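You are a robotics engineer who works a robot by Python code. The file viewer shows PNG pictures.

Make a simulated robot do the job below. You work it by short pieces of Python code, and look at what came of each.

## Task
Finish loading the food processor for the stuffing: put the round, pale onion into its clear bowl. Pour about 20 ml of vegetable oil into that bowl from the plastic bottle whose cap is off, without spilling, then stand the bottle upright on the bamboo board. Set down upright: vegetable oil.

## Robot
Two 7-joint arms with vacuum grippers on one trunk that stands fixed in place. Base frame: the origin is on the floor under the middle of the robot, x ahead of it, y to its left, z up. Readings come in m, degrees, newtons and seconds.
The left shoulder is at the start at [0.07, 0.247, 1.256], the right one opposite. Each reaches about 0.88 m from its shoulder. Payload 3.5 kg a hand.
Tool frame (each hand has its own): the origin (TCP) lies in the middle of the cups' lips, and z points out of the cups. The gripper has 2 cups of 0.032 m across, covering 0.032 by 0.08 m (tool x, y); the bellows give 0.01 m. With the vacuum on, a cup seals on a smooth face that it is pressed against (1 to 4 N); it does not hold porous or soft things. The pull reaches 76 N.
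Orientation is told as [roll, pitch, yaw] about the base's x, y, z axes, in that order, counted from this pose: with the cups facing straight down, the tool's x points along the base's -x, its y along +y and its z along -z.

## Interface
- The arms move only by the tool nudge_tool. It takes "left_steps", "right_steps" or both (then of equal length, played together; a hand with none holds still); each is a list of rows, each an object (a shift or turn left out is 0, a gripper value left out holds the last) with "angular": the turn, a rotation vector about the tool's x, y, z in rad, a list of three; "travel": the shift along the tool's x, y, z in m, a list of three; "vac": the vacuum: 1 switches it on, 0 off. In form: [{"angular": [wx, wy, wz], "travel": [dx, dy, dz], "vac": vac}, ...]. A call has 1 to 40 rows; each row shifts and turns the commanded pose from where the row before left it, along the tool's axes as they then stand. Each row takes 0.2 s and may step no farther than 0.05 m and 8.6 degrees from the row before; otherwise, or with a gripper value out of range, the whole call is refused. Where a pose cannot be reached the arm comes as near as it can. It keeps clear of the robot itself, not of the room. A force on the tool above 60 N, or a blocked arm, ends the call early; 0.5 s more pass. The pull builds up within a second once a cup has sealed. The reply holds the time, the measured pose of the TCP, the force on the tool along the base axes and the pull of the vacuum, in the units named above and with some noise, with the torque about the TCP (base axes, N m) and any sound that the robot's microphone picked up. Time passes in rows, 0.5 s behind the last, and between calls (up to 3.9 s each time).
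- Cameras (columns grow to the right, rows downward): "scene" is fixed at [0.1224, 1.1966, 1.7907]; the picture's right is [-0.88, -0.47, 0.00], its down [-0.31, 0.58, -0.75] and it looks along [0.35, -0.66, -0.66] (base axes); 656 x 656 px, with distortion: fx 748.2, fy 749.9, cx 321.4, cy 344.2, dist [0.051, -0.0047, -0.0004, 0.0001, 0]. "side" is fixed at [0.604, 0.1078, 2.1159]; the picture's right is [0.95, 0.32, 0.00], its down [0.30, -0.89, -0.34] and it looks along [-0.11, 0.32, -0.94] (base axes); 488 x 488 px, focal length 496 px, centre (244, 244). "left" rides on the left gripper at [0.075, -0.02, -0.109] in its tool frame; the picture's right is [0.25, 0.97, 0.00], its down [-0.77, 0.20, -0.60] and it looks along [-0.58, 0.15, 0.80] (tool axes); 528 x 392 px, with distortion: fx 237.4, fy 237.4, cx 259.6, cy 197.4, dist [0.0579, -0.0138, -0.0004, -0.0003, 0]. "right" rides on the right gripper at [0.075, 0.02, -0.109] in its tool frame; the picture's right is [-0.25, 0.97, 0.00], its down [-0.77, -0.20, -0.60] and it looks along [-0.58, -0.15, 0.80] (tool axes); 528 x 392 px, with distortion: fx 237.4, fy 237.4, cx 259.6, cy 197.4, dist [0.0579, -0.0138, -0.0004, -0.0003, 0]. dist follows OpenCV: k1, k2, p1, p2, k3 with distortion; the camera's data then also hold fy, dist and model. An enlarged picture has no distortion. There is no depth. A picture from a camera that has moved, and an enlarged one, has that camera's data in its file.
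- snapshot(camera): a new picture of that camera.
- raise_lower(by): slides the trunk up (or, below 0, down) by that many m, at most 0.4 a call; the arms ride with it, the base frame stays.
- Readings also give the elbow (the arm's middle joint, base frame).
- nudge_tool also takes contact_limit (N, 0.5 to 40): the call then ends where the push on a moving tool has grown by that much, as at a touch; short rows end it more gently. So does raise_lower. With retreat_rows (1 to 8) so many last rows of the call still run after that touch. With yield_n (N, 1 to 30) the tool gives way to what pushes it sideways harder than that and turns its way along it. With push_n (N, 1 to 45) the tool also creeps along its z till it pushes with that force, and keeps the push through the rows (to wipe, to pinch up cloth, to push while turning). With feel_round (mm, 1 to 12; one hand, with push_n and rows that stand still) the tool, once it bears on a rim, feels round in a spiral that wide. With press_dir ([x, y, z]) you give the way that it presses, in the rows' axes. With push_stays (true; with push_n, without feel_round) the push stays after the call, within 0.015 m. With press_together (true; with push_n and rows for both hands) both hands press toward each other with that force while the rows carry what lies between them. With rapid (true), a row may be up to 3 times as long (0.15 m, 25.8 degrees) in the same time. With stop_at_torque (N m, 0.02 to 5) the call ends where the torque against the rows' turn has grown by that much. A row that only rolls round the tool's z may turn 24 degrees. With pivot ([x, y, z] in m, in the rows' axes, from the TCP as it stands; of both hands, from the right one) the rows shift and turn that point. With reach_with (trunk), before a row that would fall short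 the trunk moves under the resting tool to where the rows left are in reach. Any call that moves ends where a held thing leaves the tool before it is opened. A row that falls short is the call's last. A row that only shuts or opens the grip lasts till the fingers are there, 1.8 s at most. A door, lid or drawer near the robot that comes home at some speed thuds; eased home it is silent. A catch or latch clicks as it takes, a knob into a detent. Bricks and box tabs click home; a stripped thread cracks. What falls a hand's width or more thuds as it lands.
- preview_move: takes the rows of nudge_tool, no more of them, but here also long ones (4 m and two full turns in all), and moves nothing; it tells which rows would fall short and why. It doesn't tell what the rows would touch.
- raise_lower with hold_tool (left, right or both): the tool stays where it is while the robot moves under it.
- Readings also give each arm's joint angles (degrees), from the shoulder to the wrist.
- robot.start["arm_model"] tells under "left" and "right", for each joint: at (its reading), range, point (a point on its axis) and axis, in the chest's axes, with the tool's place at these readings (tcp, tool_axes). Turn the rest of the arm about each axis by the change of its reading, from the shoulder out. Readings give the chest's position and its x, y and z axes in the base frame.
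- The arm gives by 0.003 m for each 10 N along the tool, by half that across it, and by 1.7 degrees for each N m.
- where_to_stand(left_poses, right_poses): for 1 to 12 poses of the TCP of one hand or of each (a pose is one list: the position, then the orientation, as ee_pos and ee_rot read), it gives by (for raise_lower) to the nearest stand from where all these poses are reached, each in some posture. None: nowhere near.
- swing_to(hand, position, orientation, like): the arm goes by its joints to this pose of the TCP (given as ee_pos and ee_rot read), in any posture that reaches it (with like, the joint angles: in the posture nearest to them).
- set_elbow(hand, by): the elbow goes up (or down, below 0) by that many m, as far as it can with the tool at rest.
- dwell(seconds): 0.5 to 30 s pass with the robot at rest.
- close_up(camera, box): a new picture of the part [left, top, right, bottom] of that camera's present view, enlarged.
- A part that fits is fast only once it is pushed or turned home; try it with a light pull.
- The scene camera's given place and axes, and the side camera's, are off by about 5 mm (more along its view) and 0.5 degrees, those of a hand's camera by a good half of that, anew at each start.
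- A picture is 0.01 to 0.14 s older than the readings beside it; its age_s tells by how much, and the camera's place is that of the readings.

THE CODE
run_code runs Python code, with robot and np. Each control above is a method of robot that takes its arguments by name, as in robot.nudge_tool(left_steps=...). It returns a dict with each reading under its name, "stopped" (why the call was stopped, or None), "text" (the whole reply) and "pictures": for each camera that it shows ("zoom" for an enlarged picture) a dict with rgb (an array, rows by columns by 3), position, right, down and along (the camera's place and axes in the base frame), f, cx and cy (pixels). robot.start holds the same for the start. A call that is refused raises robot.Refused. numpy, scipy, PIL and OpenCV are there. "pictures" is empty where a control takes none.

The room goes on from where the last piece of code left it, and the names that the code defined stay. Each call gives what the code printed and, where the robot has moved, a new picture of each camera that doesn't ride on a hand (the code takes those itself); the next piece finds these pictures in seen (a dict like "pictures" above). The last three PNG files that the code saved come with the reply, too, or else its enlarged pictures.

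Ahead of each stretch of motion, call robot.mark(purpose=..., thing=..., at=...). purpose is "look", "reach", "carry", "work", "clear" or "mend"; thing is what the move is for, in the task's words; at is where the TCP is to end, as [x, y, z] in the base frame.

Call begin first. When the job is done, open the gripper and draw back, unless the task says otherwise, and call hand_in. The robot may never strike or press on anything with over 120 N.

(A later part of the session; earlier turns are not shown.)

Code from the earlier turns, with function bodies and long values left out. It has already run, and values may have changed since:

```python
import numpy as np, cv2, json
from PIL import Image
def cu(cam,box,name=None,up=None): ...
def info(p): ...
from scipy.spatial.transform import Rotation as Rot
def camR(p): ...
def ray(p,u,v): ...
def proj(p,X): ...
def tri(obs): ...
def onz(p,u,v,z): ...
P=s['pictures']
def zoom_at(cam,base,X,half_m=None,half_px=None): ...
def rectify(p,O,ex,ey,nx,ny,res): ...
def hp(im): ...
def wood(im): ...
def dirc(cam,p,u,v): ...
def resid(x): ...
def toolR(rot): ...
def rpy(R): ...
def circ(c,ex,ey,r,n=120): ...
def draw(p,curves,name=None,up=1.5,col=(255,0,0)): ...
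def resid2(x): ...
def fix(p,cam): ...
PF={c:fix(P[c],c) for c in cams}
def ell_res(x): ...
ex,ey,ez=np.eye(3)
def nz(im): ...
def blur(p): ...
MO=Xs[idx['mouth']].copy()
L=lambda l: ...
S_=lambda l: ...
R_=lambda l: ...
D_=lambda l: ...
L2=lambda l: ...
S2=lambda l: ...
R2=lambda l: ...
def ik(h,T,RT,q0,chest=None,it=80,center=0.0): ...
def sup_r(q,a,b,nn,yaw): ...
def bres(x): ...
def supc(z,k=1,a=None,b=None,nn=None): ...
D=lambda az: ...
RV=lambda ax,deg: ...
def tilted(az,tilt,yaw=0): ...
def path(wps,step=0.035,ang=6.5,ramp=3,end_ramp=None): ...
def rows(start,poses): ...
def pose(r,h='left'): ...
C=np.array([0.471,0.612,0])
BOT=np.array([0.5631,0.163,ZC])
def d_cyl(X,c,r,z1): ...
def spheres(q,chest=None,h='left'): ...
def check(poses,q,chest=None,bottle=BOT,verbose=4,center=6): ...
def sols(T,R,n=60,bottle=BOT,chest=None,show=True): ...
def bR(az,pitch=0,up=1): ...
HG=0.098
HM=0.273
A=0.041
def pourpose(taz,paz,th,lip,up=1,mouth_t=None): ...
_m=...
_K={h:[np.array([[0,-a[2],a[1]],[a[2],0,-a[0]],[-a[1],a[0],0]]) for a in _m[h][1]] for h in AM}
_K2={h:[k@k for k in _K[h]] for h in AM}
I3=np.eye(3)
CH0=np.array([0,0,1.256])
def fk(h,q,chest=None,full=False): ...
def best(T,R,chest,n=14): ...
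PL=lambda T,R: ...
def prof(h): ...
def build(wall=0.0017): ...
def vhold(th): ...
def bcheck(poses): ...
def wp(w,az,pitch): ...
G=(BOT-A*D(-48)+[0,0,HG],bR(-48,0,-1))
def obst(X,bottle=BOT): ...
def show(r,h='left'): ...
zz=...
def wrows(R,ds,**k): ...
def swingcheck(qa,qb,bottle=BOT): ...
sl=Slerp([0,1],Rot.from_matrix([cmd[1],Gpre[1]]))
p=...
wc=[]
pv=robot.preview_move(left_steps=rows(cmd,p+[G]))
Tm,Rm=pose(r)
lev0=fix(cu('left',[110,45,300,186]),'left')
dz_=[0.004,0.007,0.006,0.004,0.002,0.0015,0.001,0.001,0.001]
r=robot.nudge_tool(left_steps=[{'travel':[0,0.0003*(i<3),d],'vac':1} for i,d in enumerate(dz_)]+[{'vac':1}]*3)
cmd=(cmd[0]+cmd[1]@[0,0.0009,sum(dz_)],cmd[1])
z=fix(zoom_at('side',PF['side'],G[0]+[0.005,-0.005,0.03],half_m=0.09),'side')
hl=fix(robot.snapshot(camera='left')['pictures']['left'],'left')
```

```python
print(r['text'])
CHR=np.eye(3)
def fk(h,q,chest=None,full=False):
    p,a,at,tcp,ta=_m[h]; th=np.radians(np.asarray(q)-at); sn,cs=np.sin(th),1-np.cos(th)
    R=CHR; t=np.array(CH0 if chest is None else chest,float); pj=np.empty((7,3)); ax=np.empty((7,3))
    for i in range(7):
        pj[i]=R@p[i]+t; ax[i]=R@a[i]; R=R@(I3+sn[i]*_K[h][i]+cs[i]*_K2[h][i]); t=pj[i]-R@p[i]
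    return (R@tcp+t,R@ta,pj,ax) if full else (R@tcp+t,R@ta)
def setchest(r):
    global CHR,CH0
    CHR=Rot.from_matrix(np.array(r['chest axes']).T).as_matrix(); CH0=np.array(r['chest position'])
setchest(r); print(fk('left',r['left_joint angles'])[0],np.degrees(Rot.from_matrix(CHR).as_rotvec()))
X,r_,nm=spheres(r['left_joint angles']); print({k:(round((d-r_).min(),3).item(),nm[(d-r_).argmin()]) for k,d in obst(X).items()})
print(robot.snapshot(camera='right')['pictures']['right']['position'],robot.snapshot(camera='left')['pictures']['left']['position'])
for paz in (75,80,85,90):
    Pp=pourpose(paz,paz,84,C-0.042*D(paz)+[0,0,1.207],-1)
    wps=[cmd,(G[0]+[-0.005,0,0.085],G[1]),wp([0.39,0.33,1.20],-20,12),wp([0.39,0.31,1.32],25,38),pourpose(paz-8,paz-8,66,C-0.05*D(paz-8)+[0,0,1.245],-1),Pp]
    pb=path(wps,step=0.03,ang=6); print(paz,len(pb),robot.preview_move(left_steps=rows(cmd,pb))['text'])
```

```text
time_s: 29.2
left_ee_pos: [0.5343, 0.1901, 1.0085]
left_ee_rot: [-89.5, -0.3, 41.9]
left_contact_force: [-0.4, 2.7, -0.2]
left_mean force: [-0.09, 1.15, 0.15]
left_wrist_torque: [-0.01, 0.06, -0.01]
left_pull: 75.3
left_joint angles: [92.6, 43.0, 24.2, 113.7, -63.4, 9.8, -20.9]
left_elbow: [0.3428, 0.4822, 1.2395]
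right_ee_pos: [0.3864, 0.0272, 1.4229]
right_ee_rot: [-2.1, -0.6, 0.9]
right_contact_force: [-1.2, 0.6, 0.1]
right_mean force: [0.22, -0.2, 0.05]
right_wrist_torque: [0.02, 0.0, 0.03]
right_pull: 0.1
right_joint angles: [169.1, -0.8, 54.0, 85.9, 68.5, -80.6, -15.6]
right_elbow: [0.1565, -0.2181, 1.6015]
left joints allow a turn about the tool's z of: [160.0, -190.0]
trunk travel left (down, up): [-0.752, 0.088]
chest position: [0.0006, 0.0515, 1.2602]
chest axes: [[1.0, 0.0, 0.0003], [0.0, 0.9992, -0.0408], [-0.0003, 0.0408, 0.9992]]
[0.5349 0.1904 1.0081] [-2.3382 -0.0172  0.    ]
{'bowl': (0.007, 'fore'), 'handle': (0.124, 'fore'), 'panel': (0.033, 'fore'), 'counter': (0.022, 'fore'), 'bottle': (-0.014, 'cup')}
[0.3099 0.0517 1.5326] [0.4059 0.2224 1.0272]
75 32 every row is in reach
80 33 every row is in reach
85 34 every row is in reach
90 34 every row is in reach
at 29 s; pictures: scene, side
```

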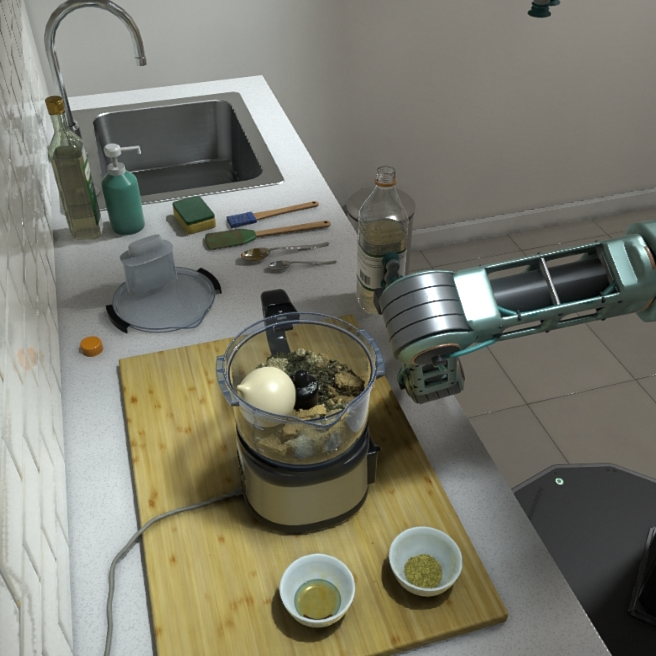

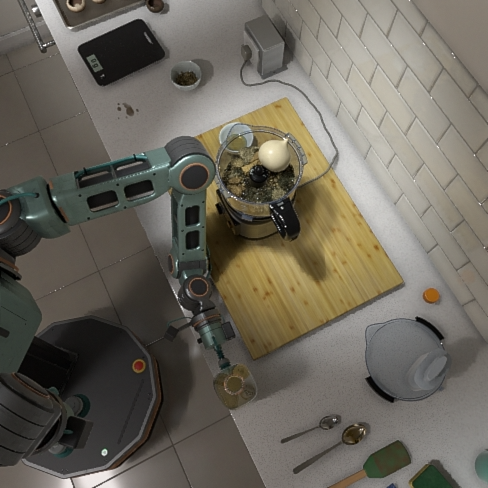

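```python
sn=robot.snapshot(camera='side'); print(sn.keys(),sn['text'])
a=P['side']['rgb'][290:488,0:220]; b=sn['pictures']['side']['rgb'][290:488,0:220]
Image.fromarray(np.hstack([a,b])).resize((1320,594),Image.BICUBIC).save('a.png')
z=cu('side',[140,110,300,270],'b',2)
z=cu('scene',[290,230,510,450],'c',1.5)
for i in range(6): print(robot.snapshot(camera='right')['pictures']['right']['position'],robot.snapshot(camera='left')['pictures']['left']['position'])
```

```text
dict_keys(['stopped', 'text', 'taken', 'pictures']) taken
[0.3099 0.0517 1.5326] [0.4059 0.2224 1.0272]
[0.3099 0.0517 1.5326] [0.4059 0.2224 1.0272]
[0.3099 0.0517 1.5326] [0.4059 0.2224 1.0272]
[0.3099 0.0517 1.5326] [0.4059 0.2224 1.0272]
[0.3099 0.0517 1.5326] [0.4059 0.2224 1.0272]
[0.3099 0.0517 1.5326] [0.4059 0.2224 1.0272]
at 29 s; pictures: a.png, b.png, c.png
```

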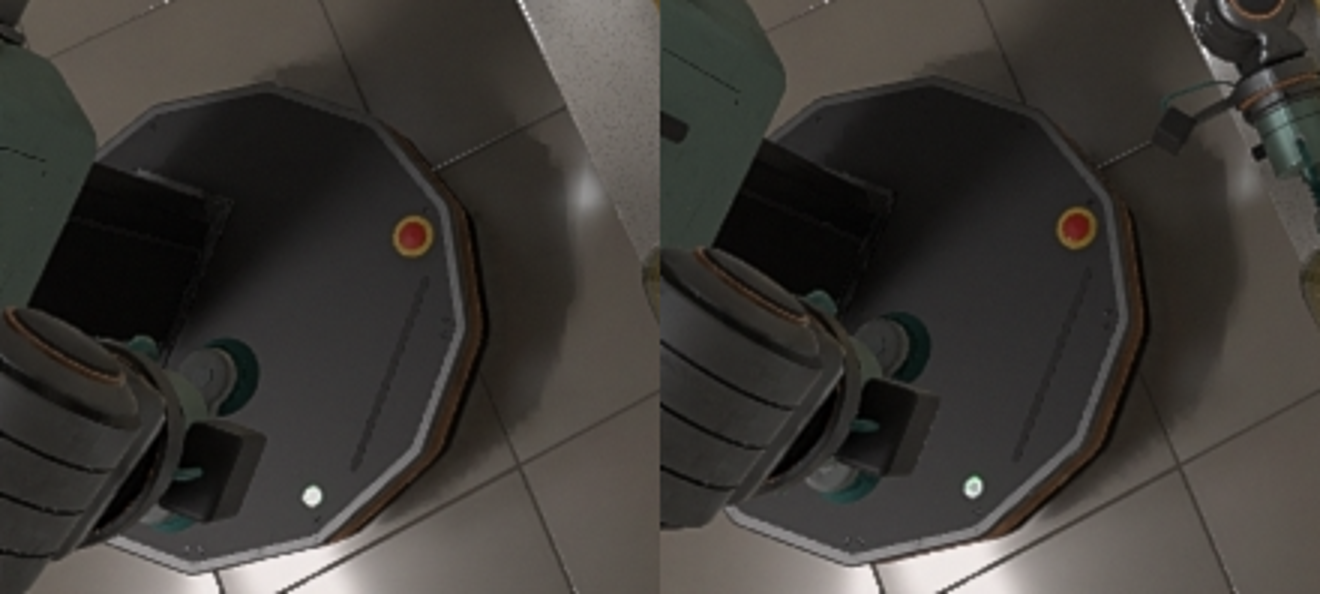

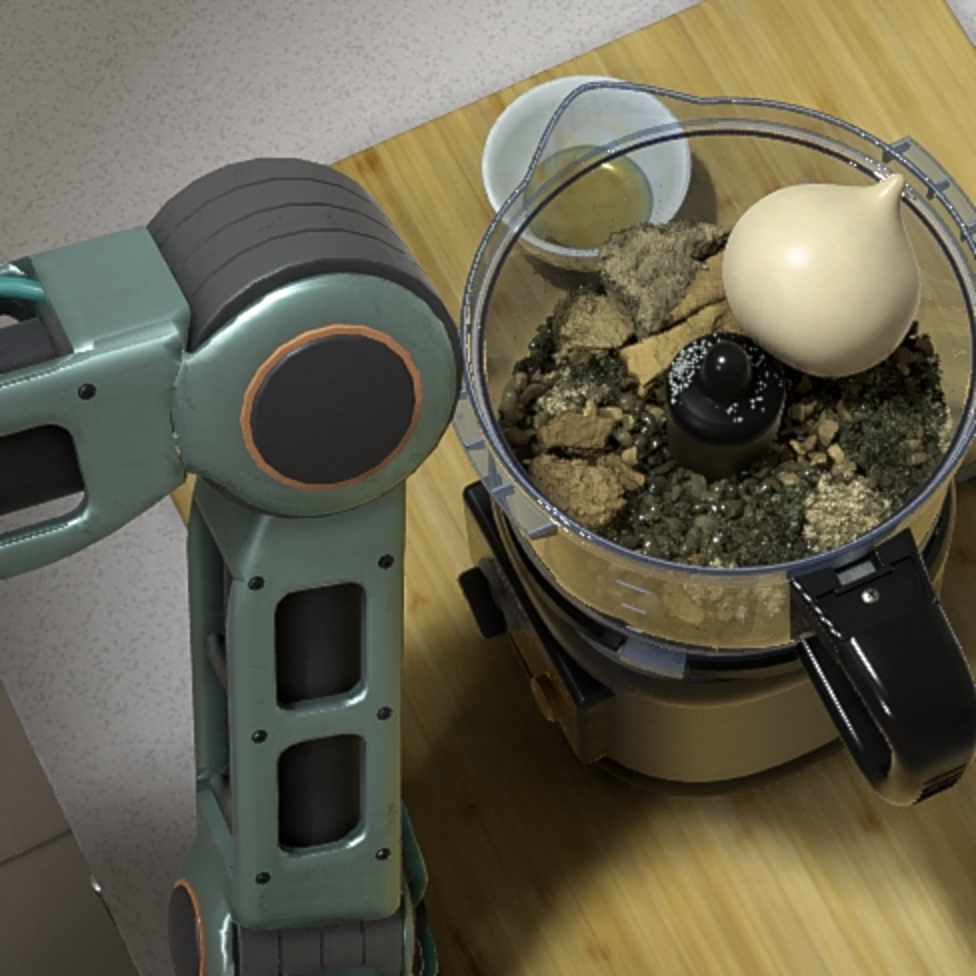

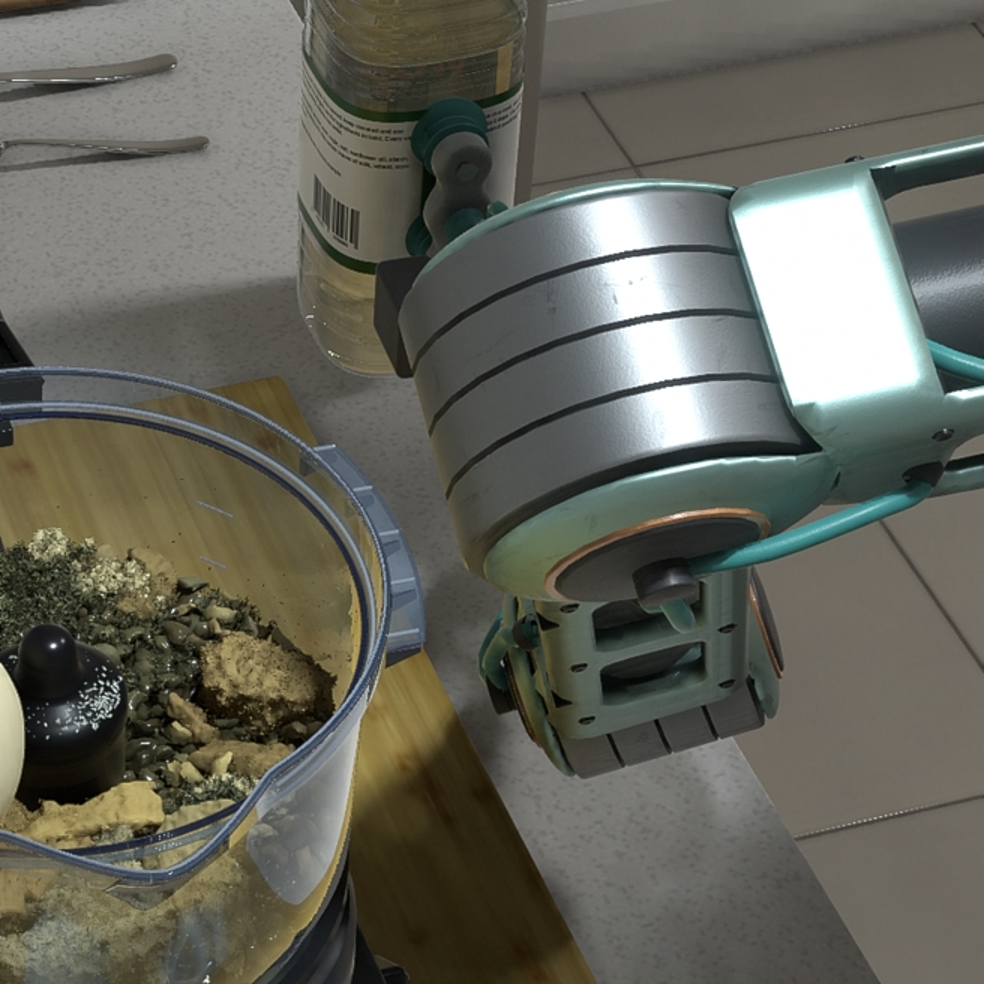

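```python
def lean(r): return np.degrees(Rot.from_matrix(np.array(r['chest axes']).T).as_rotvec()).round(2)
r=robot.dwell(seconds=0.5); print(r['text']); print(lean(r))
```

```text
time_s: 29.7
left_ee_pos: [0.5349, 0.1906, 1.0067]
left_ee_rot: [-89.8, 0.1, 41.7]
left_contact_force: [-0.9, 0.9, -0.3]
left_mean force: [-1.25, 1.25, 0.49]
left_wrist_torque: [-0.03, 0.02, 0.0]
left_pull: 75.2
left_joint angles: [92.5, 43.7, 24.0, 113.1, -63.9, 8.5, -20.2]
left_elbow: [0.3384, 0.487, 1.2393]
right_ee_pos: [0.3876, 0.0191, 1.4298]
right_ee_rot: [-0.5, -0.2, 0.4]
right_contact_force: [0.3, -0.1, -0.5]
right_mean force: [0.12, 0.33, 0.15]
right_wrist_torque: [0.01, 0.02, 0.01]
right_pull: 0.1
right_joint angles: [169.2, -0.8, 53.4, 84.6, 67.9, -82.0, -15.3]
right_elbow: [0.1523, -0.2159, 1.6014]
trunk travel left (down, up): [-0.752, 0.088]
chest position: [-0.0012, 0.0426, 1.2595]
chest axes: [[1.0, -0.0001, 0.0001], [0.0001, 0.9994, -0.0341], [-0.0001, 0.0341, 0.9994]]
[-1.95 -0.01 -0.01]
at 30 s; pictures: scene, side
```

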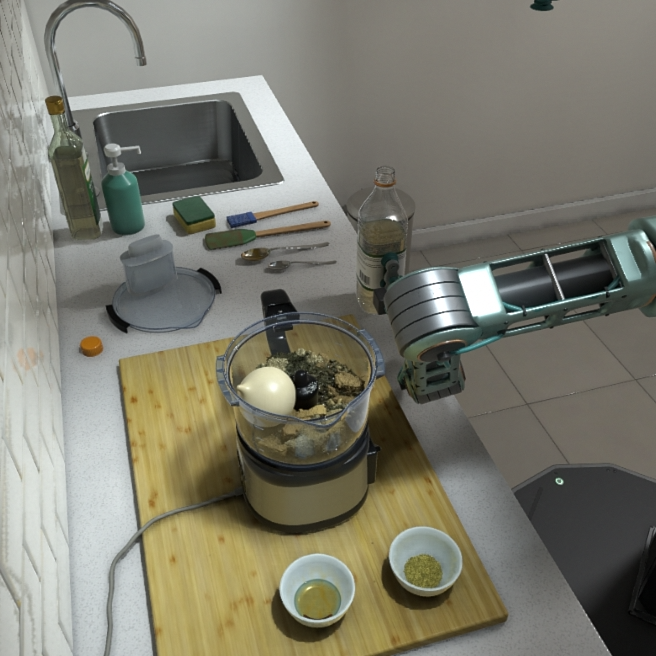

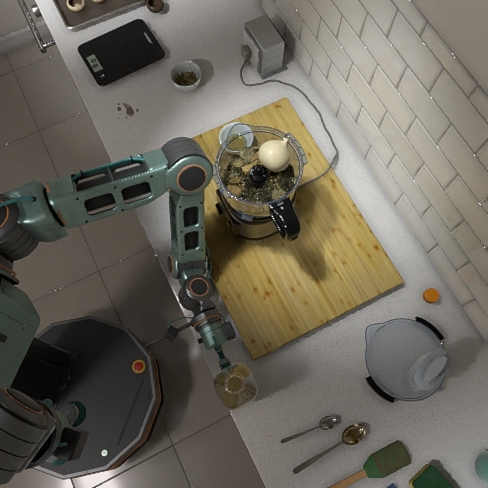

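```python
for sec in (1.0,1.5):
    r=robot.dwell(seconds=sec); show(r); print(lean(r),r['right_ee_pos'],r['right_ee_rot'],r['right_joint angles'],r['right_elbow'])
    if abs(lean(r)[0])<0.1: break
```

```text
t 30.7 stopped None | pos [0.5364, 0.191, 1.0085] rot [-90.0, 0.0, 42.0] F [-0.4, -0.9, -0.3] M [-0.05, 0.03, -0.01] pull 75.4 
  q [92.3, 44.2, 23.8, 112.5, -64.3, 7.7, -19.7] elbow [0.3368, 0.4856, 1.2348] chest [0.0001, 0.0376, 1.2585]
   left_mean force [-0.6, -0.03, 0.02]
   right_mean force [0.29, -0.28, 0.13]
[-1.73  0.    0.  ] [0.3882, 0.0211, 1.4299] [-0.2, -0.2, 0.2] [169.3, -1.9, 53.0, 83.5, 67.5, -82.9, -15.0] [0.1527, -0.2115, 1.6011]
t 32.2 stopped None | pos [0.5366, 0.1914, 1.0084] rot [-90.0, 0.0, 42.0] F [-0.4, 0.3, 0.2] M [-0.05, -0.03, -0.01] pull 74.8 
  q [92.3, 44.4, 23.8, 112.4, -64.4, 7.5, -19.7] elbow [0.334, 0.489, 1.2363] chest [0.0004, 0.0368, 1.2596]
   left_mean force [-0.25, -0.03, 0.01]
   right_mean force [0.03, -0.01, 0.09]
[-1.68  0.01 -0.  ] [0.389, 0.021, 1.4289] [-0.2, -0.2, 0.3] [169.1, -2.0, 53.2, 83.5, 67.5, -82.7, -14.9] [0.1527, -0.2115, 1.6011]
at 32 s; pictures: scene, side
```

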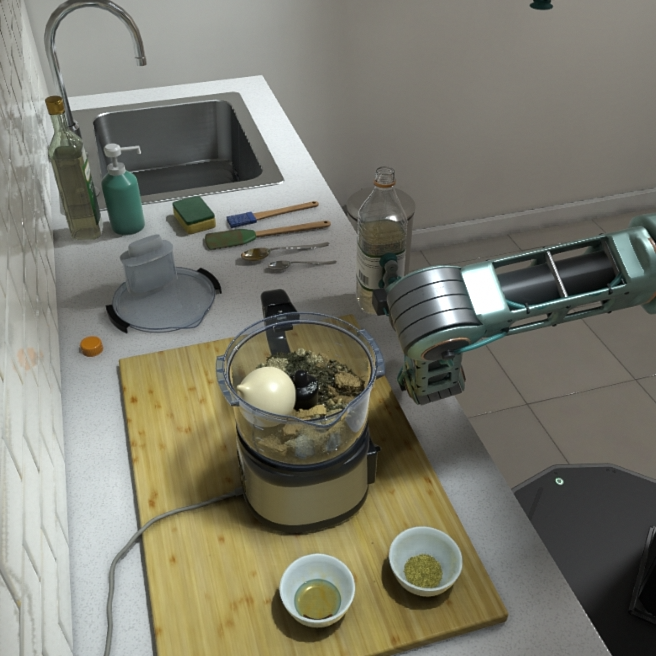

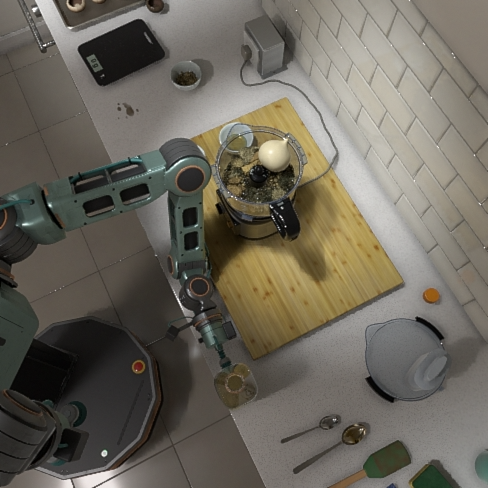

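```python
setchest(r)
for h,q_old in (('right',[169.7,-9.5,50.9,77.1,65.1,-87.7,-13.6]),('left',[93.3,50.8,19.8,112.6,-66.4,0.2,-18.8])):
    q,e=ik(h,*pose(r,h),q_old); print(h,q.round(1),e,fk(h,q,None,True)[2][3],'meas',r[h+'_joint angles'],r[h+'_elbow']); print(fk(h,r[h+'_joint angles'],None,True)[2])
print(r['text'])
hr=fix(robot.snapshot(camera='right')['pictures']['right'],'right'); draw(hr,[],'a',2)
z=cu('right',[300,0,528,170],'b',2)
z=cu('scene',[480,420,656,656],'c',1.5)
```

```text
right [168.8  -1.8  53.6  83.5  67.7 -82.2 -14.7] 1.9414654974093978e-06 [ 0.1574 -0.1636  1.6116] meas [169.1, -2.0, 53.2, 83.5, 67.5, -82.7, -14.9] [0.1527, -0.2115, 1.6011]
[[ 0.0703 -0.1376  1.2647]
 [ 0.0703 -0.2101  1.2668]
 [ 0.0905 -0.2033  1.3719]
 [ 0.1559 -0.1627  1.6119]
 [ 0.3134  0.0408  1.6293]
 [ 0.388   0.0213  1.6197]
 [ 0.3881  0.021   1.5647]]
left [ 92.3  44.3  23.8 112.5 -64.3   7.6 -19.7] 3.4026761765457774e-07 [0.3355 0.5231 1.2276] meas [92.3, 44.4, 23.8, 112.4, -64.4, 7.5, -19.7] [0.334, 0.489, 1.2363]
[[0.0703 0.2106 1.2546]
 [0.0703 0.2831 1.2525]
 [0.1467 0.3582 1.2534]
 [0.3352 0.5235 1.2277]
 [0.3654 0.3971 1.0049]
 [0.4098 0.3334 1.0084]
 [0.4466 0.2925 1.0085]]
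time_s: 32.2
left_ee_pos: [0.5366, 0.1914, 1.0084]
left_ee_rot: [-90.0, 0.0, 42.0]
left_contact_force: [-0.4, 0.3, 0.2]
left_mean force: [-0.25, -0.03, 0.01]
left_wrist_torque: [-0.05, -0.03, -0.01]
left_pull: 74.8
left_joint angles: [92.3, 44.4, 23.8, 112.4, -64.4, 7.5, -19.7]
left_elbow: [0.334, 0.489, 1.2363]
right_ee_pos: [0.389, 0.021, 1.4289]
right_ee_rot: [-0.2, -0.2, 0.3]
right_contact_force: [0.4, -0.4, 0.9]
right_mean force: [0.03, -0.01, 0.09]
right_wrist_torque: [-0.03, -0.01, 0.02]
right_pull: 0.1
right_joint angles: [169.1, -2.0, 53.2, 83.5, 67.5, -82.7, -14.9]
right_elbow: [0.1527, -0.2115, 1.6011]
trunk travel left (down, up): [-0.752, 0.088]
chest position: [0.0004, 0.0368, 1.2596]
chest axes: [[1.0, 0.0, -0.0001], [0.0, 0.9996, -0.0293], [0.0001, 0.0293, 0.9996]]
at 32 s; pictures: a.png, b.png, c.png
```

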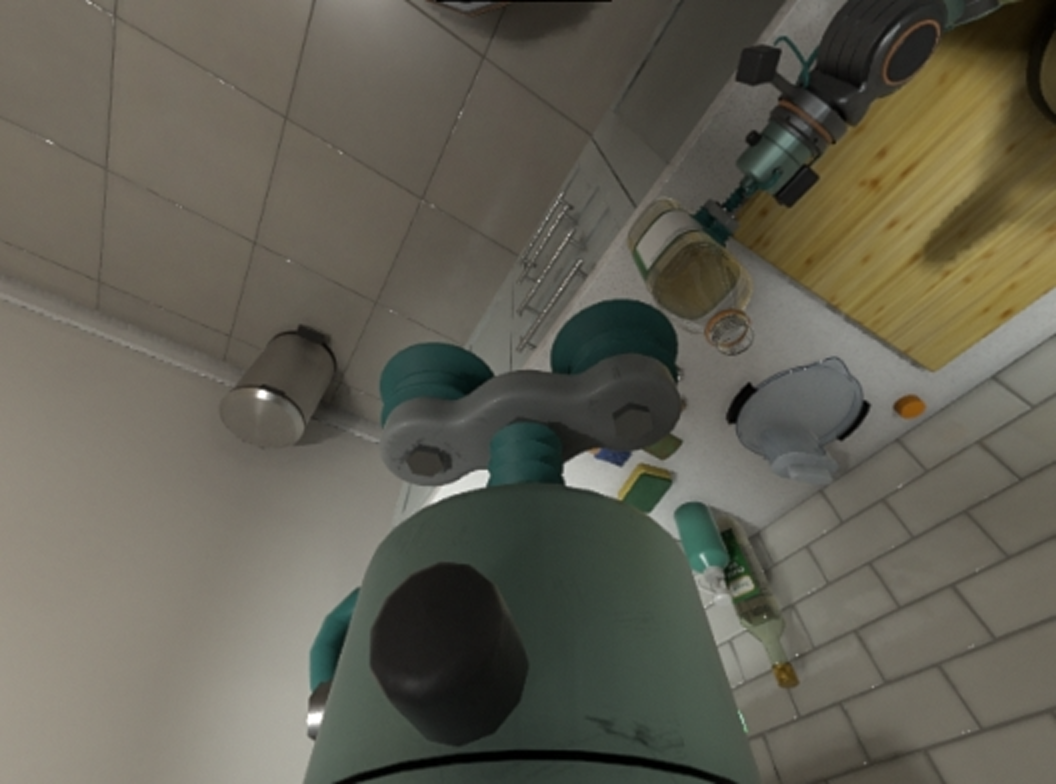

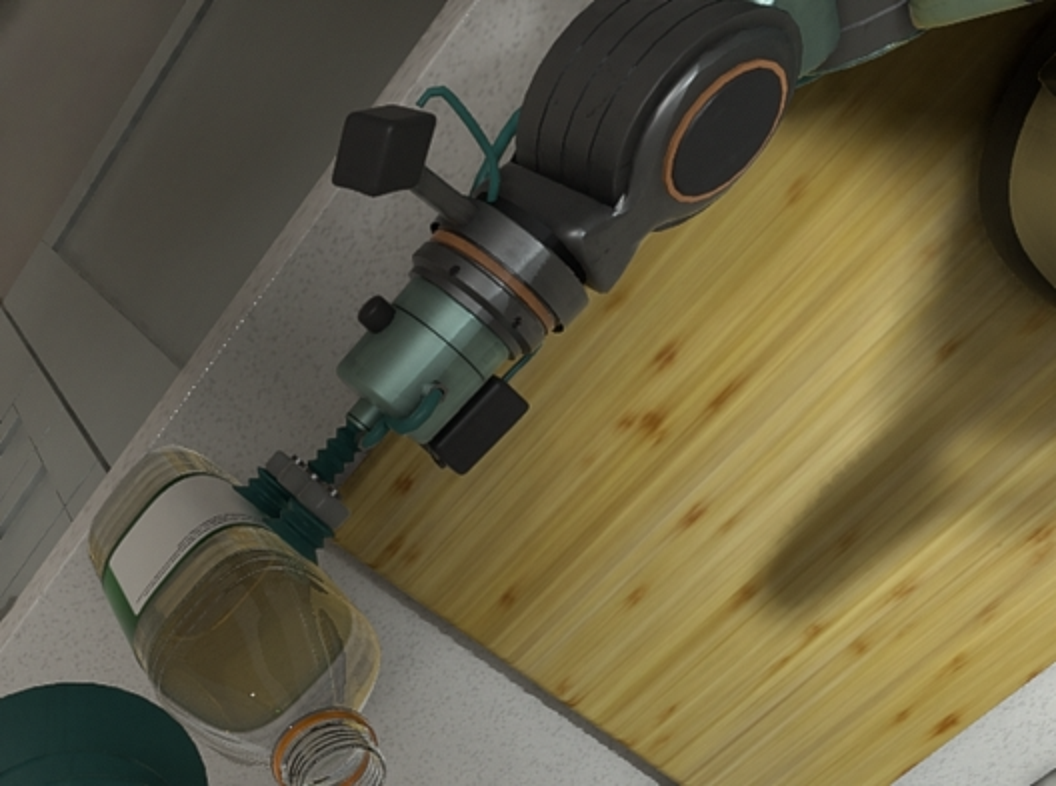

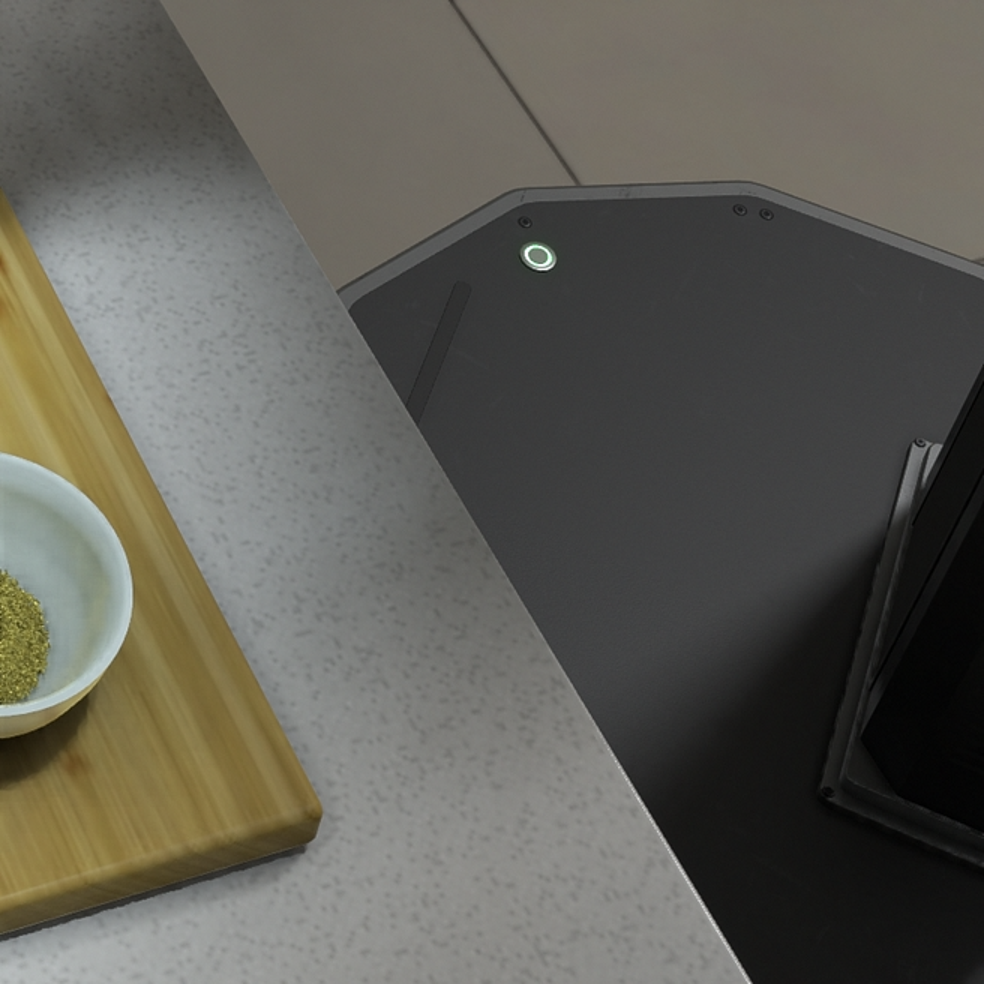

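```python
BOXL=[90,50,270,184]
lev1=[fix(cu('left',BOXL),'left') for _ in range(3)]; r_lev1=r
full1=fix(robot.snapshot(camera='left')['pictures']['left'],'left')
cmd=(np.array([0.5368,0.1914,1.0075]),G[1])
def bpose(b,az,pitch=0):
    R=bR(az,pitch,-1); return np.array(b)-A*R[:,2],R
b0=cmd[0]+A*cmd[1][:,2]
p=path([cmd,bpose(b0+[0,0,0.012],-46),bpose(b0+[0.012,0.02,0.04],-35),bpose(b0+[0.028,0.06,0.075],-24,1)],step=0.014,ang=3.5,ramp=2)
check(p,r['left_joint angles'],None,None,verbose=3); bcheck(p[1:])
pv=robot.preview_move(left_steps=rows(cmd,p)); print(pv['text'],len(p))
paz=85; LIP=C-0.042*D(paz)+[0,0,1.208]
if 'fall short' not in pv['text']:
    robot.mark(purpose='carry',thing='vegetable oil bottle',at=pourpose(paz,paz,74,LIP,-1)[0].tolist())
    r=robot.nudge_tool(left_steps=rows(cmd,p)); show(r); cmd=p[-1]; print(cmd[0],rpy(cmd[1]),lean(r))
    hl=fix(robot.snapshot(camera='left')['pictures']['left'],'left')
    Image.fromarray(np.vstack([full1['rgb'][:280],hl['rgb'][:280]])).resize((1056,1120),Image.BICUBIC).save('a.png')
```

```text
0 [0.536 0.191 1.012] [ 92.  46.  26. 114. -63.   8. -21.] err 0.0 elbow [0.33 0.53 1.23]
3 [0.54  0.198 1.038] [ 91.  50.  32. 120. -60.  17. -27.] err 0.0 elbow [0.31 0.55 1.22]
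6 [0.548 0.219 1.065] [ 90.  54.  39. 126. -59.  28. -32.] err 0.0 elbow [0.29 0.56 1.22]
9 [0.555 0.238 1.083] [ 90.  58.  44. 128. -57.  33. -33.] err 0.0 elbow [0.28 0.57 1.22]
{'bowl': (0.016, 'fore', 0), 'handle': (0.133, 'fore', 0), 'panel': (0.038, 'fore', 0), 'counter': (0.024, 'fore', 0)}
bottle {'bowl': (0.257, 8), 'handle': (0.209, 8), 'panel': (0.265, 8), 'counter': (-0.006, 0)}
every row is in reach 10
t 34.6 stopped None | pos [0.5557, 0.243, 1.0827] rot [-89.0, 0.1, 66.2] F [1.0, 0.1, -7.4] M [0.12, 0.25, 0.04] pull 75.8 
  q [101.3, 54.2, 25.1, 126.1, -65.4, 30.2, -26.6] elbow [0.2928, 0.5309, 1.2678] chest [0.0006, 0.0106, 1.2565]
   left joints allow a turn about the tool's z of [150.0, -200.0]
[0.5548 0.2376 1.0832] [-89.   0.  66.] [-0.48  0.02  0.02]
at 35 s; pictures: scene, side, a.png
```

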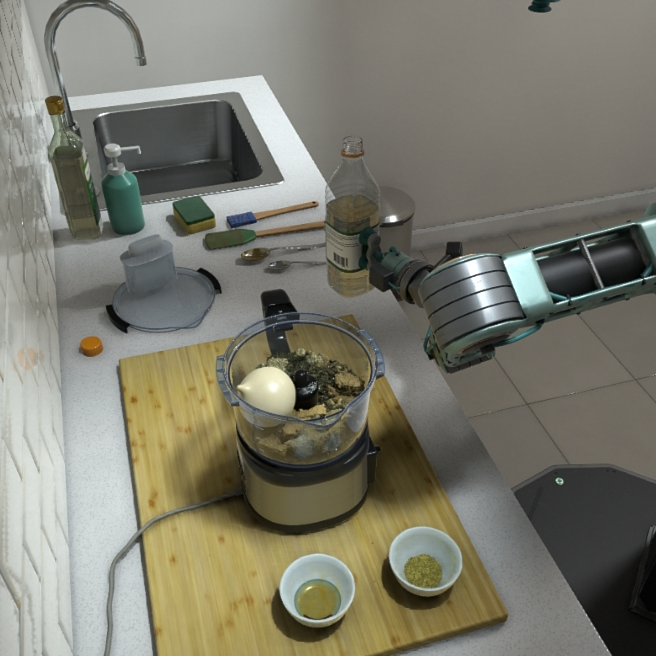

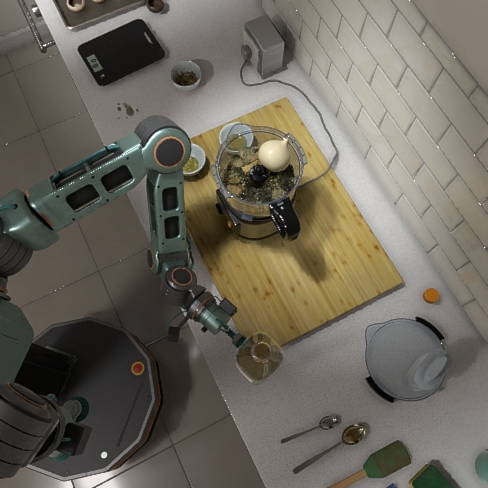

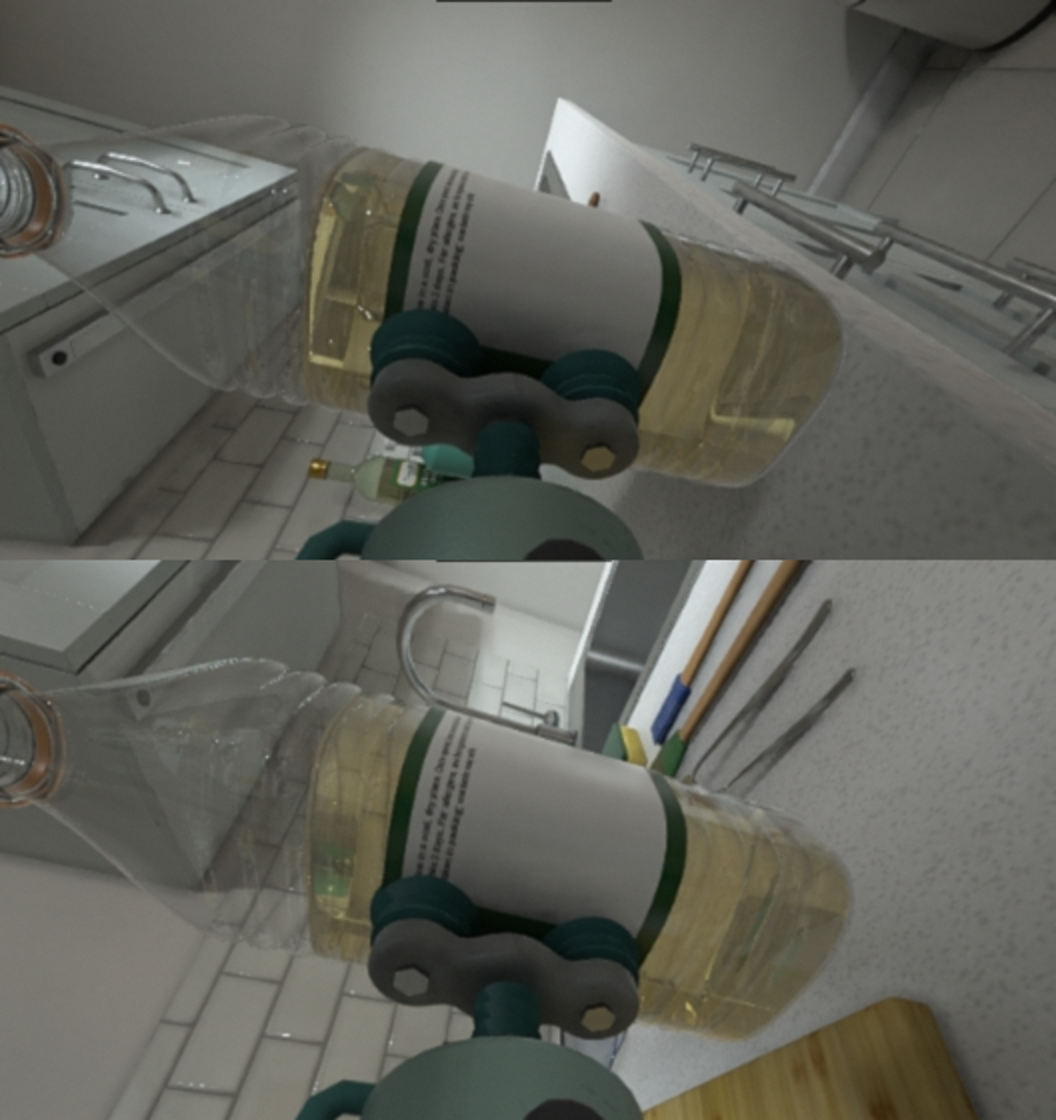

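```python
CHR=np.eye(3); CH0=np.array([0,0,1.256])
P70=pourpose(paz,paz,70,C-0.044*D(paz)+[0,0,1.232],-1)
wps=[cmd,wp([0.385,0.325,1.21],-2,17),wp([0.395,0.31,1.32],35,40),pourpose(paz-12,paz-12,61,C-0.065*D(paz-6)+[0,0,1.258],-1),P70]
p=path(wps,step=0.02,ang=4.4,ramp=3,end_ramp=5); print(len(p))
check(p,r['left_joint angles'],None,None,verbose=4); bcheck(p)
pv=robot.preview_move(left_steps=rows(cmd,p+[pourpose(paz,paz,84,LIP,-1)])); print(pv['text'])
print([round(np.degrees(np.arcsin(R[2,0])),1).item() for T,R in p]); print([round(np.degrees(np.arccos(-R[2,1]))) for T,R in p])
```

```text
34
0 [0.556 0.241 1.087] [102.  56.  26. 127. -63.  30. -26.] err 0.0 elbow [0.28 0.54 1.27]
4 [0.565 0.286 1.128] [119.  65.  27. 132. -34.  45.  -9.] err 0.0 elbow [0.22 0.57 1.31]
8 [0.565 0.33  1.162] [141.  61.  29. 134.  22.  53.  44.] err 0.0 elbow [0.21 0.55 1.38]
12 [0.548 0.37  1.181] [149.  49.  32. 133.  57.  41.  87.] err 0.0 elbow [0.22 0.5  1.45]
16 [0.521 0.392 1.195] [154.  40.  31. 132.  68.  23. 106.] err 0.0 elbow [0.22 0.46 1.5 ]
20 [0.481 0.39  1.207] [158.  31.  29. 131.  71.   4. 122.] err 0.0 elbow [0.21 0.42 1.54]
24 [0.426 0.38  1.217] [164.  27.  28. 133.  71. -14. 135.] err 0.0 elbow [0.18 0.39 1.56]
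28 [0.411 0.377 1.223] [166.  27.  25. 128.  69. -28. 141.] err 0.0 elbow [0.17 0.39 1.57]
32 [0.448 0.385 1.225] [162.  25.  21. 116.  67. -34. 140.] err 0.0 elbow [0.2  0.39 1.56]
33 [0.451 0.385 1.225] [162.  25.  21. 115.  66. -35. 140.] err 0.0 elbow [0.2  0.39 1.56]
{'bowl': (0.063, 'fore', 0), 'handle': (0.096, 'cup', 15), 'panel': (0.093, 'fore', 0), 'counter': (0.092, 'fore', 0)}
bottle {'bowl': (0.02, 33), 'handle': (0.024, 16), 'panel': (0.112, 16), 'counter': (0.057, 0)}
every row is in reach
[0.1, 0.3, 0.4, 0.5, 0.4, 0.2, 0.1, -0.0, -0.0, -0.0, 0.0, 0.1, 0.1, 0.1, 0.1, 0.1, 0.1, -0.0, -0.1, -0.1, -0.2, -0.2, -0.3, -0.3, -0.2, -0.2, -0.1, -0.0, 0.1, 0.2, 0.2, 0.1, 0.0, -0.0]
[2, 3, 5, 7, 10, 12, 15, 17, 20, 22, 25, 27, 29, 31, 34, 36, 38, 40, 42, 44, 46, 48, 50, 52, 54, 56, 59, 61, 63, 66, 67, 69, 70, 70]
at 35 s; pictures: scene, side
```

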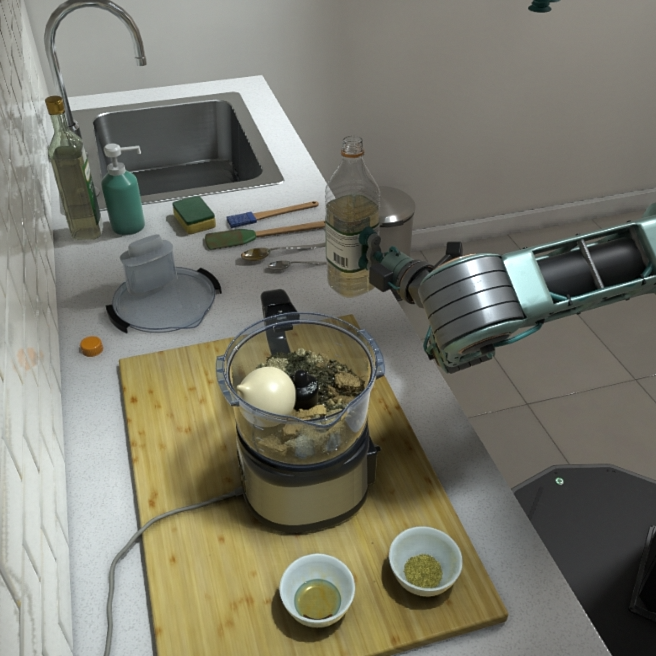

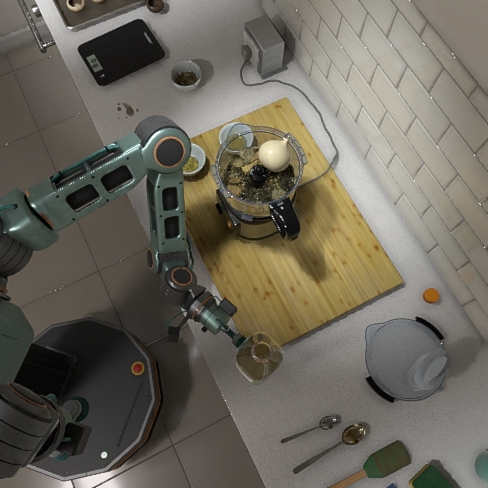

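```python
P64=pourpose(paz,paz,64,C-0.046*D(paz)+[0,0,1.252],-1); print(P64[0])
wps=[cmd,(np.array([0.555,0.315,1.16]),bR(0,17,-1)),(np.array([0.505,0.368,1.212]),bR(38,40,-1)),P64]
p=path(wps,step=0.02,ang=4.4,ramp=3,end_ramp=5); print(len(p))
check(p,r['left_joint angles'],None,None,verbose=6); bcheck(p)
pv=robot.preview_move(left_steps=rows(cmd,p+[pourpose(paz,paz,84,LIP,-1)])); print(pv['text'])
if 'fall short' not in pv['text']:
    robot.mark(purpose='carry',thing='vegetable oil bottle',at=P64[0].tolist())
    r=robot.nudge_tool(left_steps=rows(cmd,p)); show(r); cmd=p[-1]; print(cmd[0],rpy(cmd[1]),lean(r))
    hl=fix(robot.snapshot(camera='left')['pictures']['left'],'left'); draw(hl,[],'a',2)
    Tm,Rm=pose(r); mo=Tm+Rm@[0,-(HM-HG),A]
    for c in ('scene','side'):
        zz[c]=fix(zoom_at(c,PF[c],mo-[0,0.03,0.04],half_m=0.12),c); draw(zz[c],[circ(mo,Rm[:,0],Rm[:,2],0.0152)],c,1.5 if c=='scene' else 2)
```

```text
[0.4511 0.385  1.2256]
33
0 [0.555 0.241 1.087] [101.  56.  26. 127. -63.  30. -26.] err 0.0 elbow [0.28 0.54 1.27]
6 [0.555 0.305 1.151] [132.  67.  27. 136.  -9.  55.  12.] err 0.0 elbow [0.2  0.57 1.34]
12 [0.537 0.347 1.192] [151.  38.  29. 136.  59.  40. 100.] err 0.0 elbow [0.23 0.45 1.5 ]
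18 [0.502 0.369 1.213] [158.  27.  28. 132.  67.  10. 121.] err 0.0 elbow [0.22 0.39 1.55]
24 [0.475 0.381 1.222] [160.  23.  26. 123.  68. -14. 132.] err 0.0 elbow [0.21 0.37 1.56]
30 [0.453 0.385 1.226] [161.  22.  22. 117.  68. -30. 141.] err 0.0 elbow [0.21 0.37 1.56]
32 [0.451 0.385 1.226] [161.  21.  21. 116.  67. -32. 142.] err 0.0 elbow [0.21 0.37 1.56]
{'bowl': (0.064, 'fore', 0), 'handle': (0.129, 'cup', 16), 'panel': (0.093, 'fore', 0), 'counter': (0.092, 'fore', 0)}
bottle {'bowl': (0.028, 32), 'handle': (0.051, 27), 'panel': (0.138, 17), 'counter': (0.057, 0)}
every row is in reach
t 42.6 stopped None | pos [0.4517, 0.3836, 1.2251] rot [-26.2, 0.0, 175.1] F [0.3, -0.8, -8.5] M [-0.12, -0.03, -0.01] pull 75.5 
  q [163.6, 13.0, 11.7, 117.6, 54.3, -34.9, 145.3] elbow [0.1964, 0.3202, 1.5812] chest [0.0003, -0.0007, 1.2572]
   left joints allow a turn about the tool's z of [330.0, -30.0]
[0.4511 0.385  1.2256] [-26.   0. 175.] [0.05 0.03 0.  ]
at 43 s; pictures: scene, side, a.png, scene.png, side.png
```

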